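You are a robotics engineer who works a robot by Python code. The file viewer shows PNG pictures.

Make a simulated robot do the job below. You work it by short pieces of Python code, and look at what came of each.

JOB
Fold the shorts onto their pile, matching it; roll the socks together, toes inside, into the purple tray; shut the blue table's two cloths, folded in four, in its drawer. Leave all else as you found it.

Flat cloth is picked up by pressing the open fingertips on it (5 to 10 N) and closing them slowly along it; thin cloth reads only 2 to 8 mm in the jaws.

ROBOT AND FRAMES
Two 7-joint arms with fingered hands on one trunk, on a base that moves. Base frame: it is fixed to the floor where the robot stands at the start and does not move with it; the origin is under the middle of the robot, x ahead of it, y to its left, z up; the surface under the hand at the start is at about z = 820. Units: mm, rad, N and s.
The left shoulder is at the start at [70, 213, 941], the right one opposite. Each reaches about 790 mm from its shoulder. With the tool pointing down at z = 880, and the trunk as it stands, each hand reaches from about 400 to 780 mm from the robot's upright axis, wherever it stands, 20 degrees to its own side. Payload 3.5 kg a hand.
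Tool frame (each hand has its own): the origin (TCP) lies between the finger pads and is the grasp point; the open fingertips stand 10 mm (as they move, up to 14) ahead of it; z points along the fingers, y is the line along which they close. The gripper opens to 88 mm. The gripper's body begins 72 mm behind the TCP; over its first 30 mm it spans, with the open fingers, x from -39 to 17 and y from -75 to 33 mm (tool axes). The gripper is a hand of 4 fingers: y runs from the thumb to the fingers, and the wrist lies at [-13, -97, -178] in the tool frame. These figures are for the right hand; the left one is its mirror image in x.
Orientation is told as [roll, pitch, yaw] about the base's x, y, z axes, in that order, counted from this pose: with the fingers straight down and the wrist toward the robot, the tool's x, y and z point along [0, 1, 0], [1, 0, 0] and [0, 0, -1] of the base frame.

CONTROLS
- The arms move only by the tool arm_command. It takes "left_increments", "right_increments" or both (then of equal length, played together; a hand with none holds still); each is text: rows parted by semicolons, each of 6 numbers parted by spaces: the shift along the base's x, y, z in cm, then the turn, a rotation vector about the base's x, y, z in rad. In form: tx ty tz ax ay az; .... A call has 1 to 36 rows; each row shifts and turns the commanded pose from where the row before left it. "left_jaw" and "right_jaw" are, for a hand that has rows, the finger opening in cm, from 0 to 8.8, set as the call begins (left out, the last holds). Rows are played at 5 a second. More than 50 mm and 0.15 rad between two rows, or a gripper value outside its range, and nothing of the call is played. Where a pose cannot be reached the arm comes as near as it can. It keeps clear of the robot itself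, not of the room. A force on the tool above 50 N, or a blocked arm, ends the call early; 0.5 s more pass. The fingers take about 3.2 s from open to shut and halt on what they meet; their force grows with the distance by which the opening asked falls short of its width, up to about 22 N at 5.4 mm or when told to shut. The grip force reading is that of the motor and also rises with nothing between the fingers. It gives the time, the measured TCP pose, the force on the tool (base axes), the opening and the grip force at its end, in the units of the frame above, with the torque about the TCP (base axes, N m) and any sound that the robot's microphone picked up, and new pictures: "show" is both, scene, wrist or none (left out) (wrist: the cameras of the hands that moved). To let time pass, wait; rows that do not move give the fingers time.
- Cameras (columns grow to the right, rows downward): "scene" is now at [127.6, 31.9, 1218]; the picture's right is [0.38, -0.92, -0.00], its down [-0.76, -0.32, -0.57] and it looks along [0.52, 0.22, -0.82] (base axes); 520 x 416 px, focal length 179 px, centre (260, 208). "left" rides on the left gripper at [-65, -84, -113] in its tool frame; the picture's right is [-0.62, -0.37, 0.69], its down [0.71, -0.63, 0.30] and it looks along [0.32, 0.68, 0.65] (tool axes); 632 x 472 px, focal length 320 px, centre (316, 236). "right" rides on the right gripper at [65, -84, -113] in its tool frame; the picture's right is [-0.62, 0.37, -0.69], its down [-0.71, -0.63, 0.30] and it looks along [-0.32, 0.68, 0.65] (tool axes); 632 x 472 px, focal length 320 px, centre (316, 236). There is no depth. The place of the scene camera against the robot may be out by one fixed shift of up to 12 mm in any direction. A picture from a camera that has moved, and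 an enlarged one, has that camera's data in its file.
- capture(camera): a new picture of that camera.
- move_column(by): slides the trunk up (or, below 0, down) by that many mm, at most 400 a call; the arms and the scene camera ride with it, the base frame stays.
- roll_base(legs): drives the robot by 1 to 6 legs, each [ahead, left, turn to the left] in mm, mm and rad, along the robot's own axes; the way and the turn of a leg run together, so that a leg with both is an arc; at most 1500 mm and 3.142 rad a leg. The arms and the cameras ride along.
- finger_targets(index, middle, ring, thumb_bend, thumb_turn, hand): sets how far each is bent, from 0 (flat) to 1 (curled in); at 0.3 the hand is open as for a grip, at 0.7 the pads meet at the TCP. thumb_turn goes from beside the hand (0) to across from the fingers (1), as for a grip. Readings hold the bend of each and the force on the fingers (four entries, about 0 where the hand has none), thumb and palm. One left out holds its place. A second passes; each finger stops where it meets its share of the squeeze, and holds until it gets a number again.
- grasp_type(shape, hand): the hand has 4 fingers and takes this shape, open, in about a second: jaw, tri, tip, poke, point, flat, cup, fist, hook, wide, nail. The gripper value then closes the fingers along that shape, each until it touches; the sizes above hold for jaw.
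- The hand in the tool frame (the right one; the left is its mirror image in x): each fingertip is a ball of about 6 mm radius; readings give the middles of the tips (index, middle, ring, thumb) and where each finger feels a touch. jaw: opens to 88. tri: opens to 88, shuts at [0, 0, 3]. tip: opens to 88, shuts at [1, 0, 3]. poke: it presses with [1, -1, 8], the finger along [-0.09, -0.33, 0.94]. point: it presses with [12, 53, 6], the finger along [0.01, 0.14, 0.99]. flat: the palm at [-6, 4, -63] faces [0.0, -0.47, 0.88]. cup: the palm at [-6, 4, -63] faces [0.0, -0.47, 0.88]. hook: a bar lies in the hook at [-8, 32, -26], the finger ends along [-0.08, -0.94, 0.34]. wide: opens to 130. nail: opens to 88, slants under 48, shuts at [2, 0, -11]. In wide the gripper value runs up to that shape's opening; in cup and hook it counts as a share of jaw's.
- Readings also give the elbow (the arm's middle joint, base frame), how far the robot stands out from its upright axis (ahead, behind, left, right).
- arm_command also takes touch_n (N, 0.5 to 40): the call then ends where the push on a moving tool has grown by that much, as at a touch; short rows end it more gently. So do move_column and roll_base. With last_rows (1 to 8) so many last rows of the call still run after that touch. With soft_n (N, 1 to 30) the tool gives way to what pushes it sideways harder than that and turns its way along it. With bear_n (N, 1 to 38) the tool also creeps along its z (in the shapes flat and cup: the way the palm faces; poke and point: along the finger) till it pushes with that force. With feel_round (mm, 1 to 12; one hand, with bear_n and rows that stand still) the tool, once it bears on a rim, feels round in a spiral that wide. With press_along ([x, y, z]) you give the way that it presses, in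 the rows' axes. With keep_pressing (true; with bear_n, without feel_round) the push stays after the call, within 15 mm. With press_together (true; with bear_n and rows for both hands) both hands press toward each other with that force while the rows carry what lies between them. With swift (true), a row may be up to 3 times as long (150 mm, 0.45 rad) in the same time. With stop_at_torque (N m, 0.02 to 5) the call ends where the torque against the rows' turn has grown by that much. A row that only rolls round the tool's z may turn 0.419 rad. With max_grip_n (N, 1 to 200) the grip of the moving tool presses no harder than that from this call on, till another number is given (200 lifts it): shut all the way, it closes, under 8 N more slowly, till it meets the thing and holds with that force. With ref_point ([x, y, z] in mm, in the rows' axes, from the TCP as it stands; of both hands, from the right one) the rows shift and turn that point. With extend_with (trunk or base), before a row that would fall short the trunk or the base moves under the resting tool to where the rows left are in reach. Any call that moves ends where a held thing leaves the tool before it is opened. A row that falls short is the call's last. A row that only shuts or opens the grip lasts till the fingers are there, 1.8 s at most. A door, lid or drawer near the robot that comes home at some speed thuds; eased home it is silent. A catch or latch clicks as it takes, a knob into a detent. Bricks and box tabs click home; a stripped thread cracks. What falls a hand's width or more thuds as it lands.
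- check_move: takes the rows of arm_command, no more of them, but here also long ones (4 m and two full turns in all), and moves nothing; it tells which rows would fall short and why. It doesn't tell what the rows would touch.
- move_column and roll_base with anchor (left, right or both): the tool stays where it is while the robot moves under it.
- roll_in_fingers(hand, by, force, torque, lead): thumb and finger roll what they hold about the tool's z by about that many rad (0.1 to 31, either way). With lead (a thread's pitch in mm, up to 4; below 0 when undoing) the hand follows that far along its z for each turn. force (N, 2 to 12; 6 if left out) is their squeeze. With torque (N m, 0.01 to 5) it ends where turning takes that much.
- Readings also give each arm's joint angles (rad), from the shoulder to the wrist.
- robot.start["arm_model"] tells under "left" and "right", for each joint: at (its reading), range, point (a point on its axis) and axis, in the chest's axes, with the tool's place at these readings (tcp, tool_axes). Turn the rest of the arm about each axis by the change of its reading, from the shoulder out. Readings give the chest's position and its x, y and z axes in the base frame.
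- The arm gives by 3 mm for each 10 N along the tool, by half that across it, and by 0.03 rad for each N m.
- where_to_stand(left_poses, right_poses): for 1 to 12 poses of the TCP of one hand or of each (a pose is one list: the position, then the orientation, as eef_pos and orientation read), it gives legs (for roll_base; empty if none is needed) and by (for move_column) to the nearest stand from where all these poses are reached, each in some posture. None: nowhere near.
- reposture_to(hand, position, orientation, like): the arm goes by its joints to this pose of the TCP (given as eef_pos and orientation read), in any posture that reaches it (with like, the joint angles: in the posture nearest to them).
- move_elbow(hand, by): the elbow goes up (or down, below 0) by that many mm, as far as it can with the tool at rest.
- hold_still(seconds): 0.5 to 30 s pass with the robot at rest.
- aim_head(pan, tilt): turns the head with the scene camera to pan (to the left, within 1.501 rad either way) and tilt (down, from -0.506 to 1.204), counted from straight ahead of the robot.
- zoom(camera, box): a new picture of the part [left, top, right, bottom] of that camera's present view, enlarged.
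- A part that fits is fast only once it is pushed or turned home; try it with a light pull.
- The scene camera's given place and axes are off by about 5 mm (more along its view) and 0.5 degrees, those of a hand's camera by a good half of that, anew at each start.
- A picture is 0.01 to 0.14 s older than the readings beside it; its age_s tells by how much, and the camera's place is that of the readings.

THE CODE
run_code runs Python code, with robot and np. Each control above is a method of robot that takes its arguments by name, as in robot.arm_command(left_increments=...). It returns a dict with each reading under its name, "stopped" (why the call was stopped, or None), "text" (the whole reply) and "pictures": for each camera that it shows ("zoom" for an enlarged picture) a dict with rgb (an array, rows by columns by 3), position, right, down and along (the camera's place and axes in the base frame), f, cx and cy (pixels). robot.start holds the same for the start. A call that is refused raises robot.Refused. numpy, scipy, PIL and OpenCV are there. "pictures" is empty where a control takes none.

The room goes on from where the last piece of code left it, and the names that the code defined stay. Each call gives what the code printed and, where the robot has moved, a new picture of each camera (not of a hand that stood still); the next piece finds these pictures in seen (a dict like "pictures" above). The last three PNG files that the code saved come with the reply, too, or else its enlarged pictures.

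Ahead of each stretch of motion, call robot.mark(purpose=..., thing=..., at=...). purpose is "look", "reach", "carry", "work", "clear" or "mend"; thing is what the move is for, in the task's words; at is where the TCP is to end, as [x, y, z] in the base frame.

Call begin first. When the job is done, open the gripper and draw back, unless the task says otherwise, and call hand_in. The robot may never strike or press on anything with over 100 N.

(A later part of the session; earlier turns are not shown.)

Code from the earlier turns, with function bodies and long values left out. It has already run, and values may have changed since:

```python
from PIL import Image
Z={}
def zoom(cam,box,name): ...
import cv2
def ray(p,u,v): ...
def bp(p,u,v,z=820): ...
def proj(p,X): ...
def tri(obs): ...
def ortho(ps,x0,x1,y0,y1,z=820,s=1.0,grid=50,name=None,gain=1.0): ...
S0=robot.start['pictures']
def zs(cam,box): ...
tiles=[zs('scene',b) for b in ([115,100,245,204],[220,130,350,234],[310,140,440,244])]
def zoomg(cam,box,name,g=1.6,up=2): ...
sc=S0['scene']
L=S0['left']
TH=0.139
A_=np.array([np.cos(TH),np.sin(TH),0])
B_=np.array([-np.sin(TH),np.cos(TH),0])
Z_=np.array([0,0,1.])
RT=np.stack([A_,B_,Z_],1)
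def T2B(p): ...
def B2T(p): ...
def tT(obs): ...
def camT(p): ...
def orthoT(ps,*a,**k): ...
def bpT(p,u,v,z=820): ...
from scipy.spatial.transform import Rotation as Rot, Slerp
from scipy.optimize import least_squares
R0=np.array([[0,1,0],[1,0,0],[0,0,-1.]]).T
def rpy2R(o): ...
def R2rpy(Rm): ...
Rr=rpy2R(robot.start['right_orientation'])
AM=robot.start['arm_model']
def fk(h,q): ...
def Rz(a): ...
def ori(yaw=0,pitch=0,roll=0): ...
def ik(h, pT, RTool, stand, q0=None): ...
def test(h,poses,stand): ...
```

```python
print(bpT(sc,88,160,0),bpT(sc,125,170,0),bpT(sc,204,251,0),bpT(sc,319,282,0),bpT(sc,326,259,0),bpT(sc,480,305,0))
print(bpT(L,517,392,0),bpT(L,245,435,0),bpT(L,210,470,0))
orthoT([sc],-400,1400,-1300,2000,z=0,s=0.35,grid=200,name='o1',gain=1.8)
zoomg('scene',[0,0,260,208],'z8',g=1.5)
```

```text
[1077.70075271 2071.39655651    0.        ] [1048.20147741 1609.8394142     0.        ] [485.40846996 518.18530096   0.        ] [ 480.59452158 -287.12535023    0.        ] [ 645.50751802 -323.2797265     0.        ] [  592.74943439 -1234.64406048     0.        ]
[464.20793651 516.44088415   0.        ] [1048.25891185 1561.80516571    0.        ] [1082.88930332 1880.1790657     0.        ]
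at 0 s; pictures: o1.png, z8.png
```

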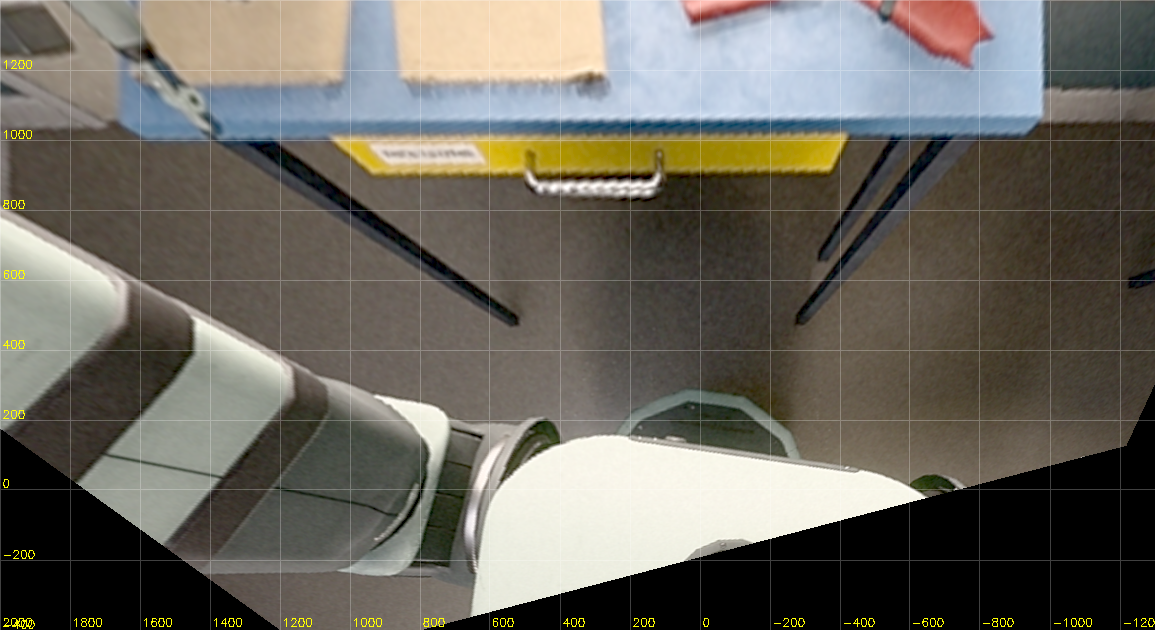

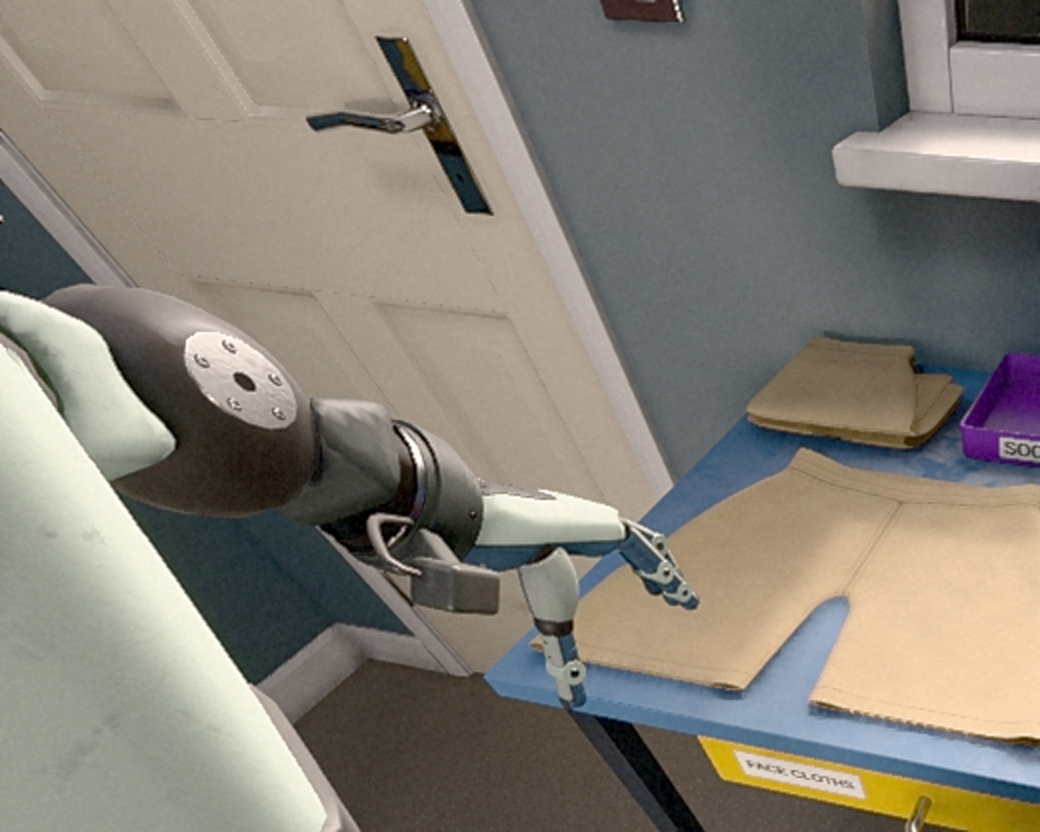

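```python
ST={'r':robot.start}
def upd(r,show=True):
    ST['r']=r
    if show: rep(r)
    return r
def poseT(h,r=None):
    r=r or ST['r']
    return B2T(r[h+'_eef_pos']), RT.T@rpy2R(r[h+'_orientation'])
def ypr(Rm):
    e=Rot.from_matrix(Rm@R0.T).as_euler('xyz'); return np.degrees([e[2],-e[1],e[0]]).round(1)
def rep(r):
    print('t',r['time_s'],'stopped:',r['stopped'])
    for h in('left','right'):
        p,Rm=poseT(h,r)
        print(' ',h,p.round(1),ypr(Rm),'F',B2T(r[h+'_wrist_force']).round(1),'w',r[h+'_width'],'g',r[h+'_grip_force'],'ff',r[h+'_finger forces'],'q',np.round(r[h+'_joint angles'],2))
    x,y,hd=r['robot x, y, heading']; print('  base',B2T([x,y,0])[:2].round(),round(hd-TH,3),'chest z',r['chest position'][2])
    known=('time_s','left_','right_','trunk travel','robot x','stands out','chest','head pan')
    for l in r['text'].split('\n'):
        if not l.startswith(known): print('  >',l)
def mark(purpose,thing,atT): robot.mark(purpose=purpose,thing=thing,at=[float(v) for v in T2B(atT).round()])
def drive(a,b,hd=0,**k):
    x,y,h0=ST['r']['robot x, y, heading']
    d=T2B([a,b,0])[:2]-[x,y]; dth=TH+hd-h0
    d=Rz(-h0)[:2,:2]@d
    if abs(dth)>1e-4:
        V=np.array([[np.sin(dth),-(1-np.cos(dth))],[1-np.cos(dth),np.sin(dth)]])/dth
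        d=np.linalg.solve(V,d)
    return upd(robot.roll_base(legs=[[float(d[0]),float(d[1]),float(dth)]],**k))
mark('reach','shorts',(790,445,830))
upd(robot.move_column(by=90))
drive(180,320)
r=upd(robot.aim_head(pan=0.0,tilt=0.85))
```

```text
t 1.7 stopped: None
  left [ 409.7  351.2 1009.8] [-7.8 -0.6 -0.1] F [ 0.1 -0.2  0.2] w 87.6 g 0.1 ff [0.0, 0.0, 0.1, 0.1, 0.0, 0.0] q [ 2.9  -0.13 -1.22  2.16 -0.97 -0.44 -0.48]
  right [ 541.4 -146.8  965.6] [-7.4 -0.   0.1] F [-0.2 -0.3  0.2] w 87.8 g 0.1 ff [0.0, 0.0, 0.0, 0.1, 0.0, 0.0] q [ 2.48  0.2   0.87  1.68  0.89 -0.19 -0.12]
  base [ 3. -2.] -0.138 chest z 1030.0
t 4.5 stopped: None
  left [ 533.8  723.7 1010.2] [ 0.2 -0.5 -0.1] F [-0.2  0.3 -0.1] w 87.6 g 0.1 ff [0.0, 0.0, 0.0, 0.0, 0.0, 0.0] q [ 2.9  -0.13 -1.22  2.16 -0.97 -0.44 -0.47]
  right [733.1 249.2 966.5] [ 0.5 -0.   0. ] F [-0.1  0.4 -0.3] w 87.8 g 0.0 ff [0.1, 0.0, 0.0, 0.1, 0.0, 0.1] q [ 2.48  0.2   0.87  1.68  0.89 -0.2  -0.13]
  base [175. 316.] 0.001 chest z 1030.0
t 5.7 stopped: None
  left [ 533.2  722.9 1011.1] [ 0.2 -0.5  0. ] F [0. 0. 0.] w 87.6 g 0.1 ff [0.1, 0.1, 0.0, 0.1, 0.1, 0.0] q [ 2.9  -0.13 -1.22  2.16 -0.97 -0.44 -0.47]
  right [732.4 248.4 966.9] [ 0.5 -0.   0.1] F [-0.3 -0.3 -0.3] w 87.8 g 0.1 ff [0.1, 0.1, 0.1, 0.0, 0.0, 0.0] q [ 2.48  0.2   0.87  1.68  0.89 -0.2  -0.13]
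  base [175. 316.] 0.001 chest z 1030.3
at 6 s; pictures: scene, right, left
```

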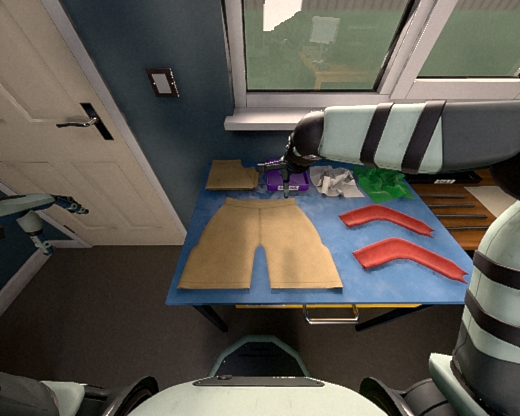

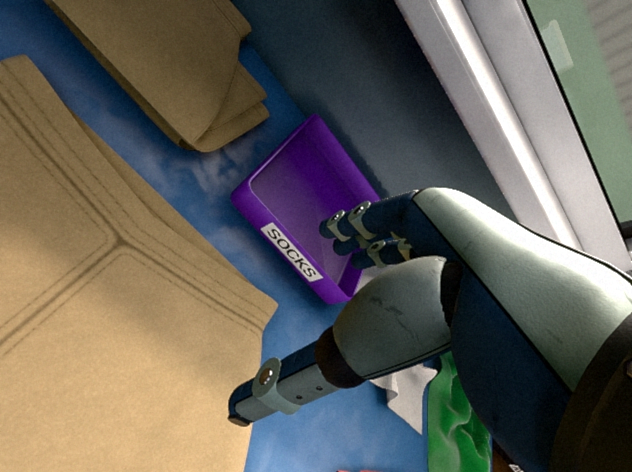

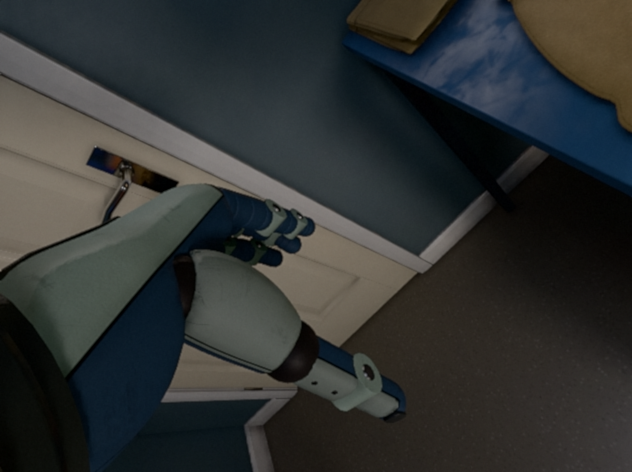

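```python
S1=dict(seen)
def stiles(a0,a1,b0,b1,z=820,n=2,cam='scene'):
    p=robot.capture(camera=cam)['pictures'][cam]
    P=np.array([T2B([a,b,z]) for a in(a0,a1) for b in(b0,b1)])
    uv=proj(p,P); h,w=p['rgb'].shape[:2]
    u0,v0=np.maximum(uv.min(0)-2,0); u1,v1=np.minimum(uv.max(0)+2,[w,h])
    out=[p]
    for i in range(n):
        for j in range(n):
            bx=[u0+(u1-u0)*i/n-2,v0+(v1-v0)*j/n-2,u0+(u1-u0)*(i+1)/n+2,v0+(v1-v0)*(j+1)/n+2]
            bx=[int(max(0,bx[0])),int(max(0,bx[1])),int(min(w,np.ceil(bx[2]))),int(min(h,np.ceil(bx[3])))]
            out.append(zs(cam,bx))
    return out
def smap(a0,a1,b0,b1,z=820,n=2,s=None,name='o1',gain=1.3,grid=50):
    t=stiles(a0,a1,b0,b1,z,n)
    s=s or min(1000/(b1-b0),850/(a1-a0))
    orthoT(t,a0,a1,b0,b1,z=z,s=s,name=name,gain=gain,grid=grid); return t
T1=smap(420,1080,50,600)
zoomg('scene',[198,150,268,206],'z9',g=1.7)
zoomg('right',[60,0,290,172],'r1',g=1.6,up=1.5)
```

```text
at 6 s; pictures: o1.png, z9.png, r1.png
```

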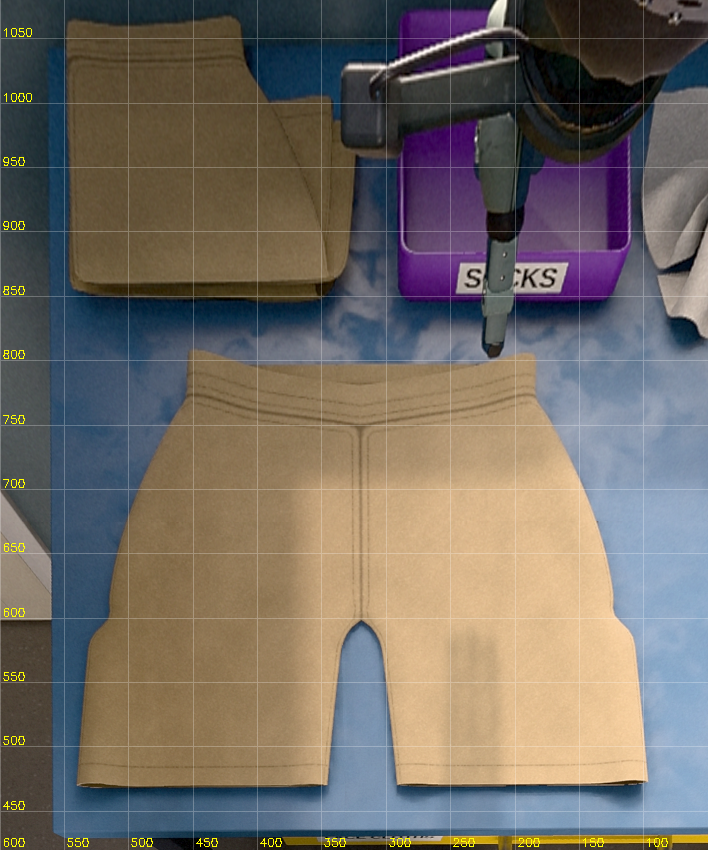

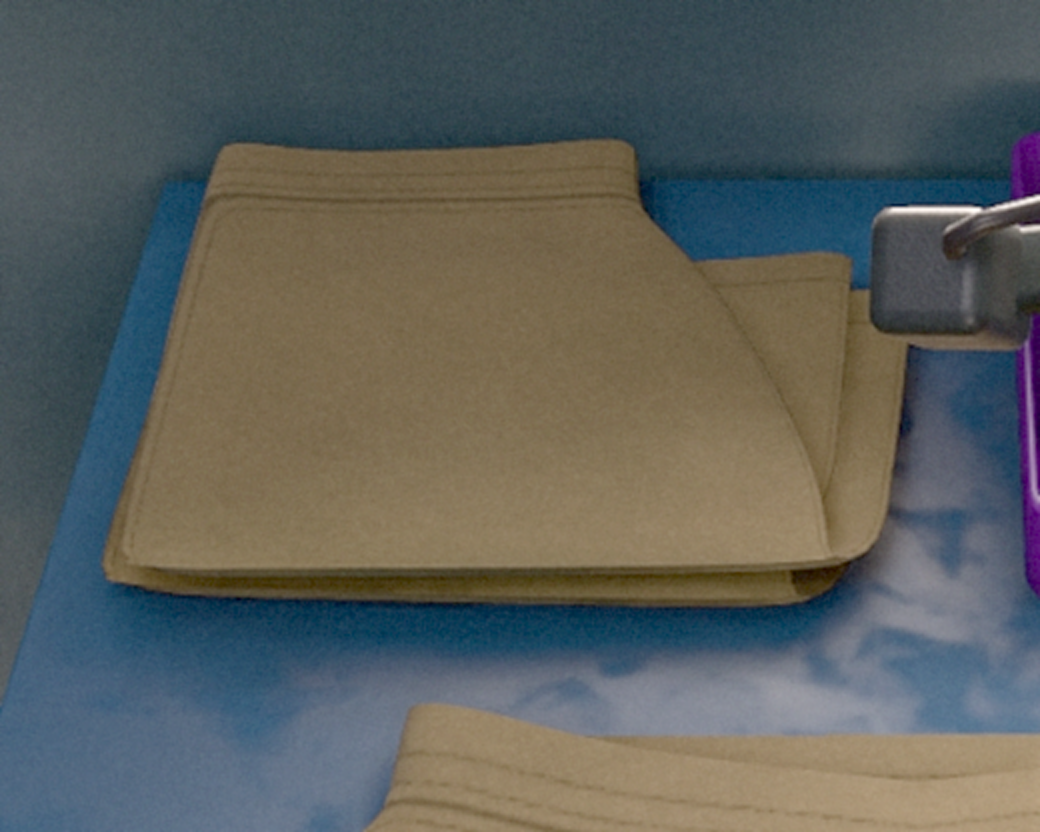

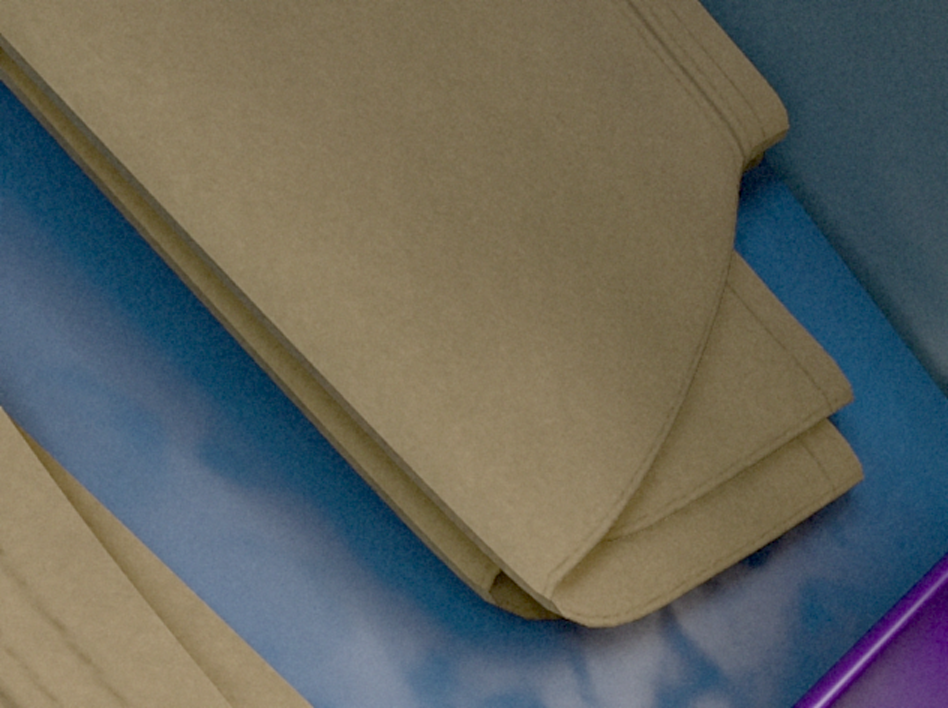

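```python
def o(n,u,v,up=2): return (Z[n],u/up,v/up)
print('leg tip up',tT([o('z5',978,283),o('z9',850,256),o('r1',853,398,1.5)]))
print('fold R',tT([o('z5',792,518),o('z9',828,560),o('r1',550,600,1.5)]))
print('waist R',tT([o('z5',800,152),o('z9',632,146),o('r1',789,122,1.5)]))
print('waist L',tT([o('z5',388,106),o('z9',228,145)]))
print('fold L',tT([o('z5',84,425),o('z9',125,565)]))
print('crotch',tT([o('z6',278,83),(L,327,171),(S1['scene'],261,245.5)]))
print('seam top',tT([(Z['z2'],222,231),(L,275,134),(S1['right'],120,241)]))
print('sill',tT([o('z7',147,297),o('l2',331,380,1.5),(S1['scene'],225.5,122)]))

# ---------- motion helpers (table frame) ----------
CMD={}
def cur(h):
    return poseT(h)
def interp(keys,n=None,vmax=40.,wmax=0.13,smooth=True):
    """keys: list of (p,R) incl. start. returns function s in[0,1] -> (p,R), and number of rows needed"""
    from scipy.interpolate import PchipInterpolator
    P=np.array([k[0] for k in keys],float); Rs=Rot.from_matrix(np.array([k[1] for k in keys]))
    d=np.maximum(np.linalg.norm(np.diff(P,axis=0),axis=1)/vmax,(Rs[1:]*Rs[:-1].inv()).magnitude()/wmax)+1e-3
    return P,Rs,d
def plan(paths,vmax=40.,wmax=0.12,n=None,ease=True,smooth=True):
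    """paths: {hand:[(p,R),...]} same number of keys for both; start = present pose"""
    from scipy.interpolate import PchipInterpolator, interp1d
    D={h:interp([cur(h)]+list(k),vmax=vmax,wmax=wmax) for h,k in paths.items()}
    d=np.max([v[2] for v in D.values()],axis=0); t=np.r_[0,np.cumsum(d)]
    N=n or max(1,int(np.ceil(t[-1]*(1.12 if ease and t[-1]>3 else 1))))
    w=np.ones(N)
    if ease and N>4: w[0]=w[-1]=0.5
    s=np.r_[0,np.cumsum(w)]/w.sum()*t[-1]; s[-1]=t[-1]
    out={}
    for h,(P,Rs,_) in D.items():
        Pi=(PchipInterpolator(t,P) if smooth and len(t)>2 else interp1d(t,P,axis=0))(s); Ri=Slerp(t,Rs)(s)
        dp=np.diff(Pi,axis=0)@RT.T/10; dr=(Ri[1:]*Ri[:-1].inv()).as_rotvec()@RT.T
        out[h]=np.c_[dp,dr]
    return out
def txt(rows): return '; '.join(' '.join('%.4f'%v for v in r) for r in rows)
def chk(paths,**k):
    pl=plan(paths,**k)
    r=robot.check_move(**{h+'_increments':txt(v[:36]) for h,v in pl.items()}); print(len(list(pl.values())[0]),'rows:',r['text']); return r
def go(paths,jaw=None,vmax=40.,wmax=0.12,n=None,hold=0,ease=True,smooth=True,show_=True,**k):
    pl=plan(paths,vmax=vmax,wmax=wmax,n=n,ease=ease,smooth=smooth)
    pl={h:np.r_[v,np.zeros((hold,6))] for h,v in pl.items()}
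    N=len(list(pl.values())[0])
    for i in range(0,N,36):
        a={h+'_increments':txt(v[i:i+36]) for h,v in pl.items()}
        if jaw and i==0:
            for h,j in jaw.items(): a[h+'_jaw']=j/10
        r=robot.arm_command(**a,**k); ST['r']=r
        if r['stopped']: break
    if show_: rep(r)
    return r
def still(hands,n=3,jaw=None,show_=True,**k):
    a={h+'_increments':txt(np.zeros((n,6))) for h in hands}
    if jaw:
        for h,j in jaw.items(): a[h+'_jaw']=j/10
    return upd(robot.arm_command(**a,**k),show_)
P_=lambda a,b,z,*o_: (np.array([a,b,z],float),ori(*o_))
pa={'left':[P_(700,560,940,-40),P_(783,442,855,-70)],'right':[P_(560,380,930,40),P_(495,515,855,70)]}
chk(pa)
fold={'left':pa['left']+[P_(783,442,830,-70),P_(783,320,940,-70),P_(783,198,840,-70)],'right':pa['right']+[P_(495,515,830,70),P_(495,320,1010,70),P_(495,125,840,70)]}
chk(fold,vmax=60,wmax=.2)
```

```text
leg tip up (array([995.1, 344.3, 831.7]), [array([ 0.8, -3.9]), array([-4.2, -7.3]), array([-7.1, 13.4])])
fold R (array([858.1, 346.6, 831.6]), [array([1.2, 1.6]), array([-2.7, -8.1]), array([-6.7,  9.4])])
waist R (array([1041.8,  413.7,  840.2]), [array([-2.7, -6.1]), array([-4.1, -8. ]), array([-6.2, 20.1])])
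waist L (array([1039.6,  538.1,  836.8]), [array([-1.1,  1.3]), array([ 0.9, -1.3])])
fold L (array([843.5, 530.8, 838.3]), [array([-2.,  2.]), array([ 1.7, -2.1])])
crotch (array([598.8, 315.7, 818.1]), [array([-0. , -0.4]), array([0.1, 0.6]), array([ 0.2, -0. ])])
seam top (array([758.9, 322.4, 812.4]), [array([ 0.2, -0.3]), array([-0.5,  0.9]), array([1.2, 1.3])])
sill (array([1011.7,  454.9, 1019.6]), [array([1.6, 0.1]), array([-1.4, -4.1]), array([-0.9,  0.4])])
12 rows: every row is in reach
left fingertips at the last pose, as now bent (base frame): [[732.0, 500.0, 854.0], [745.0, 506.0, 853.0], [757.0, 512.0, 856.0], [690.0, 590.0, 854.0]]
right fingertips at the last pose, as now bent (base frame): [[423.0, 627.0, 854.0], [437.0, 625.0, 853.0], [451.0, 622.0, 856.0], [408.0, 529.0, 855.0]]
18 rows: right hand would fall short: row 17 (row 17: joint 4 at its end (1 is at the shoulder); short by 36.0 mm and 0.0 rad; another posture of the arm reaches the last pose; with extend_with the robot looks for a place from which the rows are in reach)
left fingertips at the last pose, as now bent (base frame): [[766.0, 258.0, 839.0], [779.0, 264.0, 838.0], [791.0, 271.0, 841.0], [724.0, 348.0, 839.0]]
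right fingertips at the last pose, as now bent (base frame): [[477.0, 241.0, 838.0], [491.0, 239.0, 837.0], [505.0, 236.0, 840.0], [462.0, 143.0, 839.0]]
at 6 s; pictures: scene
```

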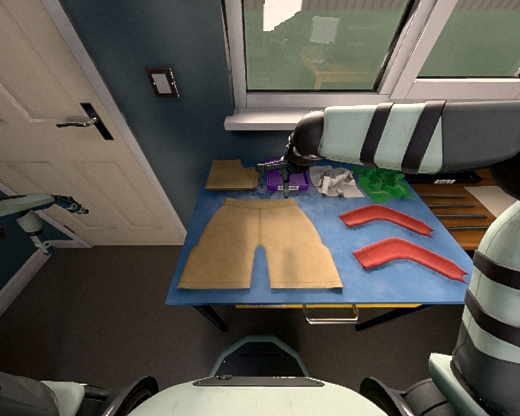

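```python
pa={'left':[P_(700,560,940,-40),P_(780,440,850,-75)],'right':[P_(560,380,930,45),P_(498,517,850,88)]}
fold={'left':pa['left']+[P_(780,440,830,-75),P_(780,410,905,-75),P_(780,320,945,-75),P_(780,230,905,-75),P_(780,198,840,-75)],'right':pa['right']+[P_(498,517,830,88),P_(498,460,950,88,5),P_(498,320,1005,88,15),P_(498,180,950,88,25),P_(498,122,840,88,30)]}
r=chk(fold,vmax=50,wmax=.15)
if 'every row is in reach' in r['text']:
    mark('reach','shorts',(780,440,830))
    go(pa,jaw={'left':42,'right':42})
```

```text
25 rows: every row is in reach
left fingertips at the last pose, as now bent (base frame): [[759.0, 256.0, 839.0], [772.0, 261.0, 838.0], [785.0, 266.0, 841.0], [725.0, 350.0, 839.0]]
right fingertips at the last pose, as now bent (base frame): [[466.0, 232.0, 863.0], [480.0, 235.0, 863.0], [494.0, 235.0, 865.0], [480.0, 147.0, 814.0]]
t 9.9 stopped: None
  left [779.1 439.9 850.2] [-74.8  -0.   -0.1] F [0.2 0.1 0.4] w 41.9 g 0.0 ff [0.0, 0.0, 0.0, 0.0, 0.0, 0.0] q [ 2.01 -0.   -0.34  0.93 -1.19 -0.51 -0.5 ]
  right [497.1 517.  850.5] [87.8  0.2  0. ] F [-0.8  0.4  0.4] w 40.3 g 0.1 ff [0.0, 0.1, 0.0, 0.1, 0.0, 0.0] q [ 2.23 -0.16  1.12  1.83  0.29 -0.13 -0.91]
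  base [175. 316.] 0.001 chest z 1030.6
  > left joints allow a turn about the tool's z of: [0.175, -0.698]
  > right joints allow a turn about the tool's z of: [0.524, -1.047]
at 10 s; pictures: scene, right, left
```

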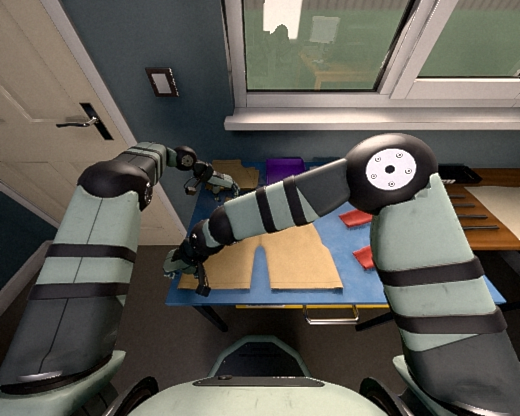

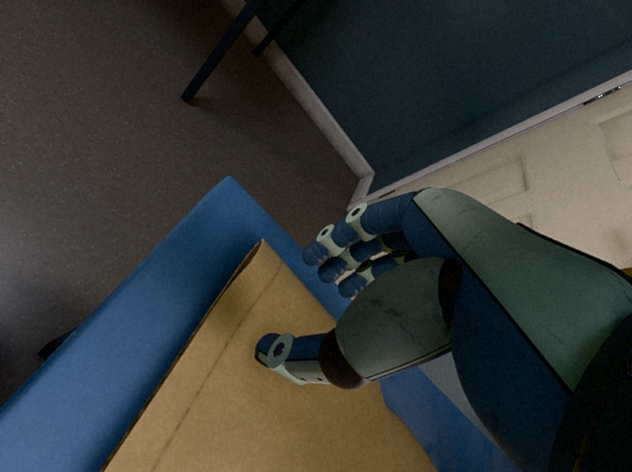

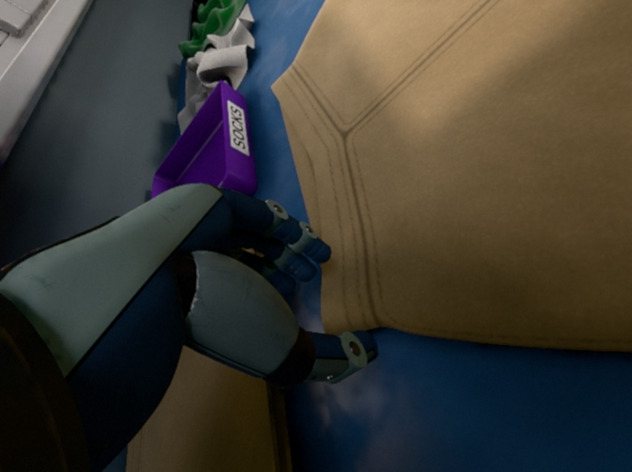

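```python
def tipsT(h,r=None):
    r=r or ST['r']; p,Rm=poseT(h,r); return np.array(r[h+'_fingertips'])@Rm.T+p
def wmap(h,z=820,rad=110,name=None,p=None,c=None,s=3,gain=1.6):
    p=p or robot.capture(camera=h)['pictures'][h]
    c=poseT(h)[0] if c is None else c
    a0,a1,b0,b1=c[0]-rad,c[0]+rad,c[1]-rad,c[1]+rad
    im=orthoT(p,a0,a1,b0,b1,z=z,s=s,grid=20,gain=gain)
    for t in tipsT(h): cv2.circle(im,(int((b1-t[1])*s),int((a1-t[0])*s)),int(6*s),(255,0,0),1)
    if name: Image.fromarray(im).save(name+'.png')
    return im
print(tipsT('left').round(),tipsT('right').round())
Image.fromarray(np.hstack([wmap('left',p=seen['left'],rad=90),wmap('right',p=seen['right'],rad=90)])).save('w.png')
print('table corner',bpT(seen['right'],229,176,818),'hem corner',bpT(seen['right'],262,239,820))
print(tT([(seen['right'],229,176),(L,259,470),(S1['scene'],166,302.5)]))
```

```text
[[781. 413. 848.]
 [795. 416. 847.]
 [808. 419. 850.]
 [772. 466. 848.]] [[494. 545. 847.]
 [506. 543. 847.]
 [521. 543. 851.]
 [497. 490. 847.]]
table corner [438.07356613 565.29847337 818.        ] hem corner [475.58926231 547.9186935  820.        ]
(array([436.5, 558.8, 819.8]), [array([-6.4,  2.5]), array([-2.2,  0.4]), array([-0.7, -0.4])])
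at 10 s; pictures: w.png
```

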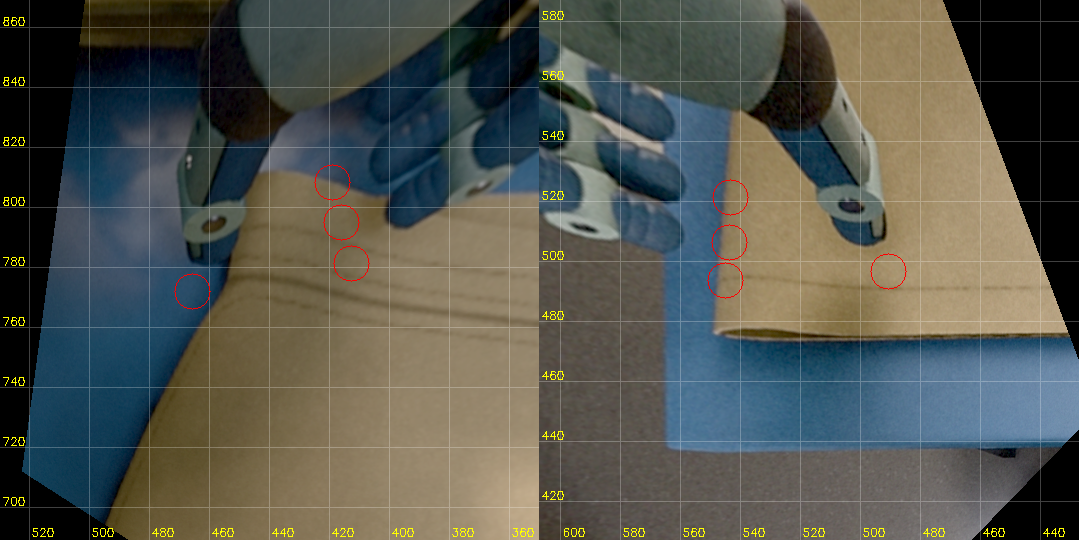

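```python
go({'left':[P_(780,439,838,-75)],'right':[P_(498,520,838,88)]},n=1,show_=False)
still(['left','right'],n=7,bear_n=6)
print(tipsT('left').round(1),tipsT('right').round(1))
```

```text
t 12.6 stopped: None
  left [779.7 438.1 829. ] [-75.3   0.3   0. ] F [-0.5  0.5  6.5] w 41.0 g 0.0 ff [0.0, 0.0, 0.0, 0.0, 0.0, 0.0] q [ 1.96 -0.   -0.33  0.91 -1.17 -0.48 -0.52]
  right [498.2 520.1 832.8] [88.1 -0.2  0.1] F [-0.8  0.3  6.2] w 42.2 g 0.1 ff [0.0, 0.0, 0.0, 0.0, 0.1, 0.0] q [ 2.19 -0.19  1.09  1.8   0.28 -0.11 -0.93]
  base [175. 316.] 0.001 chest z 1030.6
  > left joints allow a turn about the tool's z of: [0.175, -0.873]
  > right joints allow a turn about the tool's z of: [0.524, -0.873]
[[781.7 410.9 825.2]
 [795.4 415.2 825.7]
 [808.6 417.1 828.9]
 [772.8 464.  826.4]] [[494.7 547.8 829.6]
 [507.7 546.8 830.4]
 [522.3 546.3 832.8]
 [497.5 492.7 830.7]]
at 13 s; pictures: scene, right, left
```

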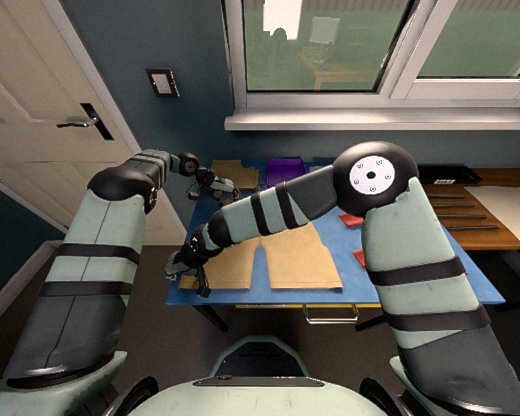

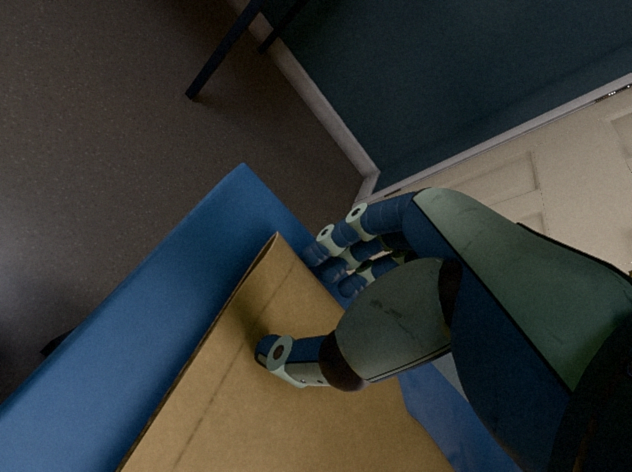

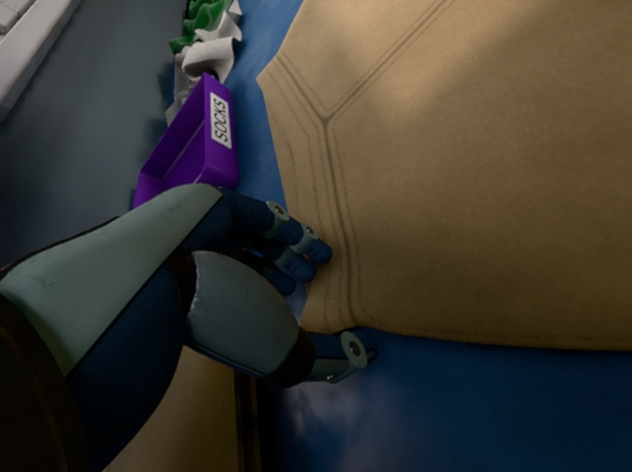

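```python
r=still(['left','right'],n=10,bear_n=6,jaw={'left':0,'right':0})
```

```text
t 17.0 stopped: None
  left [780.2 438.2 829.7] [-75.2   0.1   0. ] F [ 0.1 -0.   5.9] w 0.0 g 22.2 ff [0.0, 0.1, 0.1, 0.0, 0.0, 0.0] q [ 1.96 -0.   -0.33  0.91 -1.17 -0.49 -0.52]
  right [498.5 519.8 833.2] [88.1 -0.1  0. ] F [-0.7 -1.3  5.9] w 0.0 g 22.1 ff [0.1, 0.1, 0.0, 0.1, 0.0, 0.0] q [ 2.19 -0.19  1.09  1.8   0.28 -0.11 -0.93]
  base [175. 316.] 0.001 chest z 1030.5
  > left joints allow a turn about the tool's z of: [0.175, -0.873]
  > right joints allow a turn about the tool's z of: [0.524, -0.873]
at 17 s; pictures: scene, right, left
```

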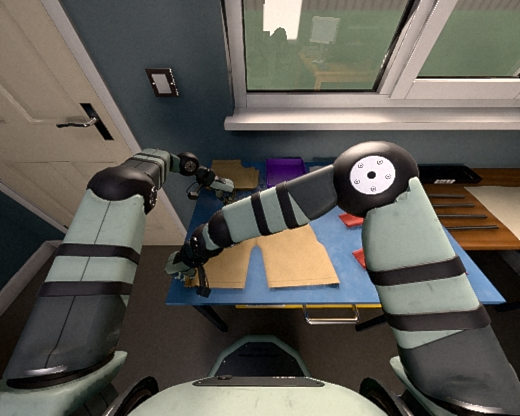

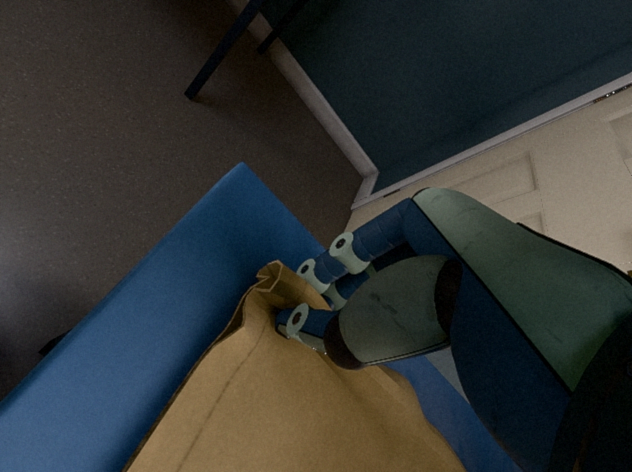

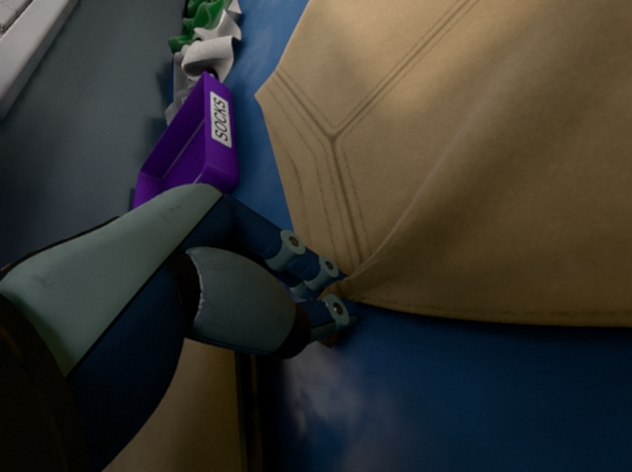

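```python
T1=smap(420,880,50,600,n=2)
print('waist R corner (left cam)',bpT(seen['left'],254,96,821),'seam top',bpT(seen['left'],337,138,821))
zoomg('right',[220,220,380,340],'r2',up=1.5)
zoomg('left',[260,240,400,345],'l2',up=1.5,g=2)
```

```text
waist R corner (left cam) [818.91708174 199.94701316 821.        ] seam top [752.13797357 341.38195427 821.        ]
at 17 s; pictures: o1.png, r2.png, l2.png
```

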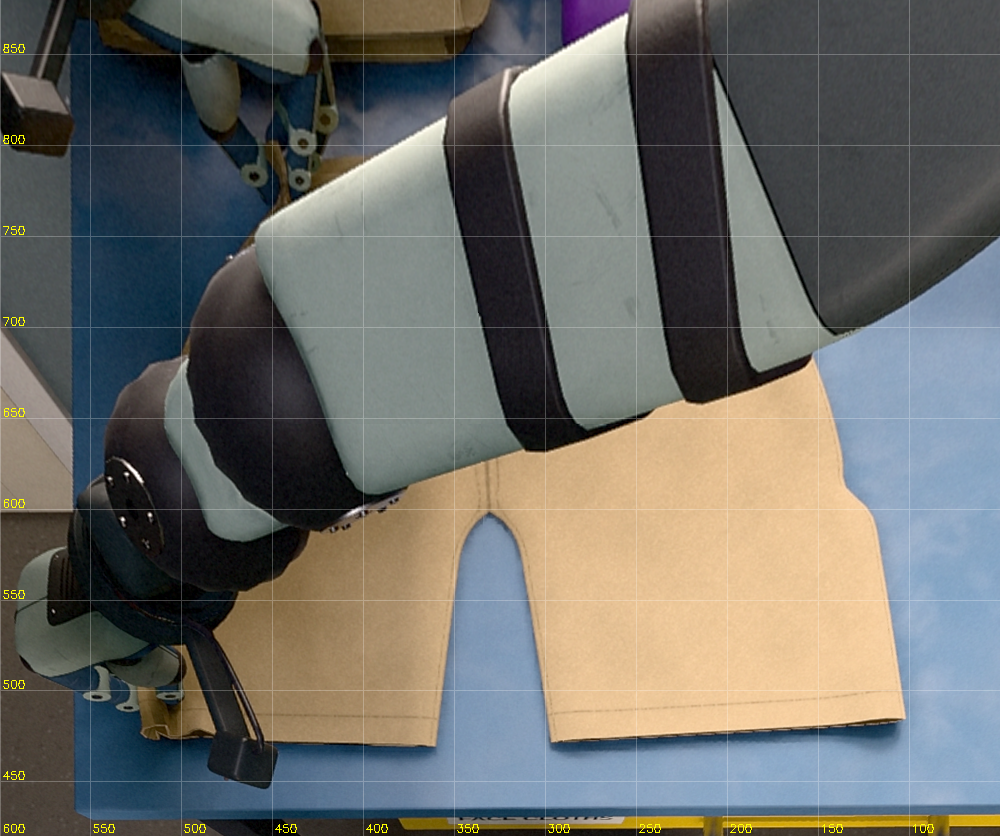

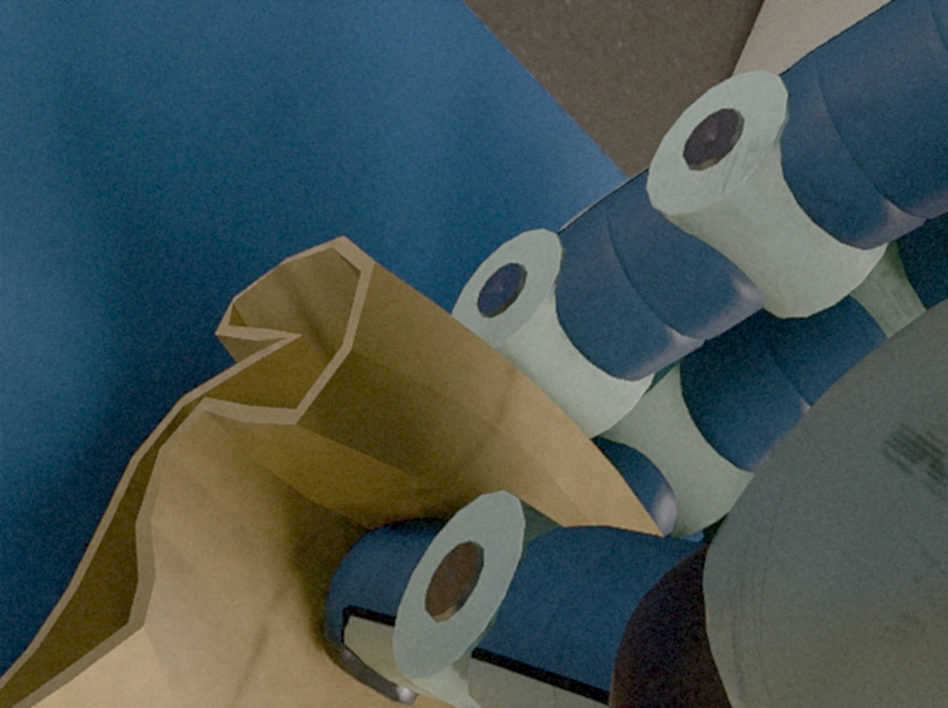

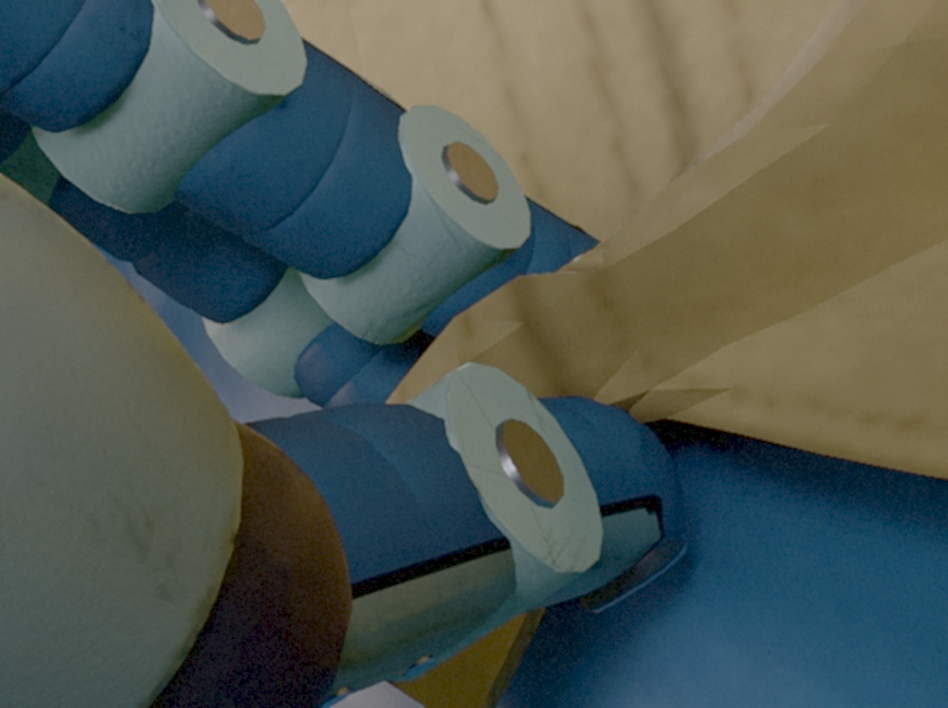

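```python
def arc(p0,p1,hgt,f,z0=None):
    p0=np.array(p0,float);p1=np.array(p1,float)
    s=(1-np.cos(np.pi*f))/2
    return p0+(p1-p0)*s+np.array([0,0,hgt*np.sin(np.pi*f)])
L0,L1=(780,438,830),(788,260,840)
R0_,R1=(498.5,520,833),(506,163,842)
def foldkeys(fs):
    return {'left':[(arc(L0,L1,78,f),ori(-75-8*f,0)) for f in fs],'right':[(arc(R0_,R1,150,f),ori(88+4*f,35*f)) for f in fs]}
r=chk(foldkeys(np.linspace(.1,1,10)),vmax=30)
mark('work','shorts',L1)
if 'every row' in r['text']: go(foldkeys(np.linspace(.1,.6,6)),vmax=30)
```

```text
20 rows: every row is in reach
left fingertips at the last pose, as now bent (base frame): [[739.0, 362.0, 833.0], [751.0, 367.0, 833.0], [766.0, 374.0, 836.0], [741.0, 376.0, 834.0]]
right fingertips at the last pose, as now bent (base frame): [[473.0, 232.0, 836.0], [487.0, 235.0, 835.0], [501.0, 234.0, 838.0], [481.0, 223.0, 829.0]]
t 19.9 stopped: None
  left [784.8 320.4 908.1] [-79.8  -0.3   0. ] F [-1.4 -0.2  0.5] w 0.0 g 22.0 ff [0.0, 0.0, 0.0, 0.1, 0.0, 0.0] q [ 1.97 -0.1  -0.02  0.61 -1.1  -0.8  -0.28]
  right [503.1 284.8 978.3] [90.5 21.   0.1] F [ 0.3  0.7 -0.9] w 0.0 g 22.0 ff [0.0, 0.0, 0.0, 0.0, 0.0, 0.1] q [ 2.48  0.96  0.95  2.35  0.2  -0.47 -1.3 ]
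  base [175. 316.] 0.001 chest z 1029.9
  > left joints allow a turn about the tool's z of: [0.0, -0.349]
  > right joints allow a turn about the tool's z of: [0.524, -2.443]
at 20 s; pictures: scene, right, left
```

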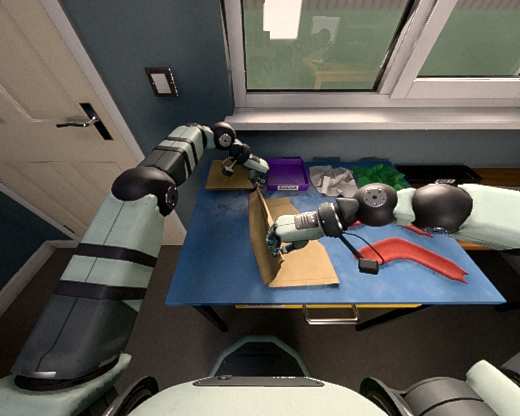

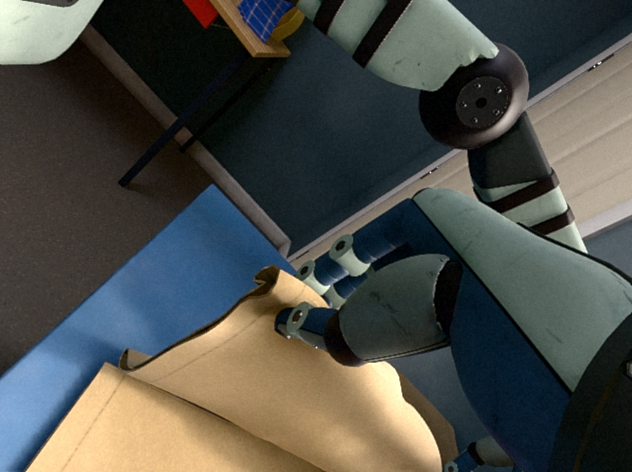

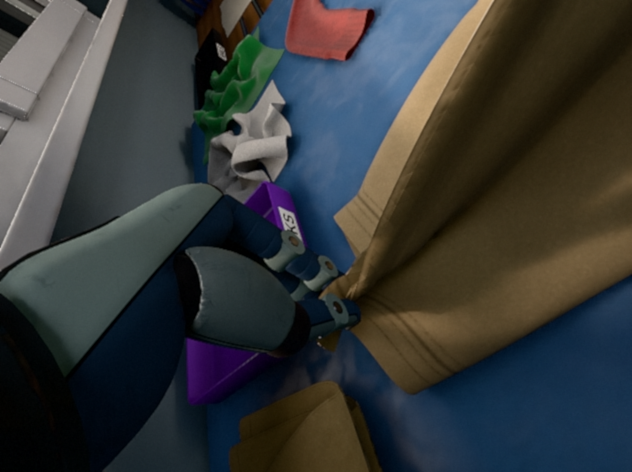

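```python
zoomg('scene',[215,175,355,300],'z9',g=1.3)
go(foldkeys([.7,.8,.9,.96]),vmax=30)
T1=smap(420,880,50,450,n=2)
```

```text
t 22.2 stopped: None
  left [787.4 258.9 849.3] [-82.8   0.5  -0.4] F [-5.4 -2.3  0.5] w 0.0 g 21.8 ff [0.1, 0.0, 0.0, 0.1, 0.1, 0.0] q [ 1.75 -0.18  0.18  0.41 -0.87 -0.92 -0.44]
  right [507.  164.6 861.3] [92.2 33.9 -0.4] F [ 4.1  2.3 -0.4] w 0.0 g 21.5 ff [0.0, 0.0, 0.0, 0.1, 0.1, 0.0] q [ 2.33  1.43  0.57  2.24  0.3  -0.76 -2.03]
  base [175. 316.] 0.001 chest z 1029.9
  > left joints allow a turn about the tool's z of: [0.0, 0.0]
  > right joints allow a turn about the tool's z of: [0.698, -1.396]
at 22 s; pictures: scene, right, left, z9.png, o1.png
```

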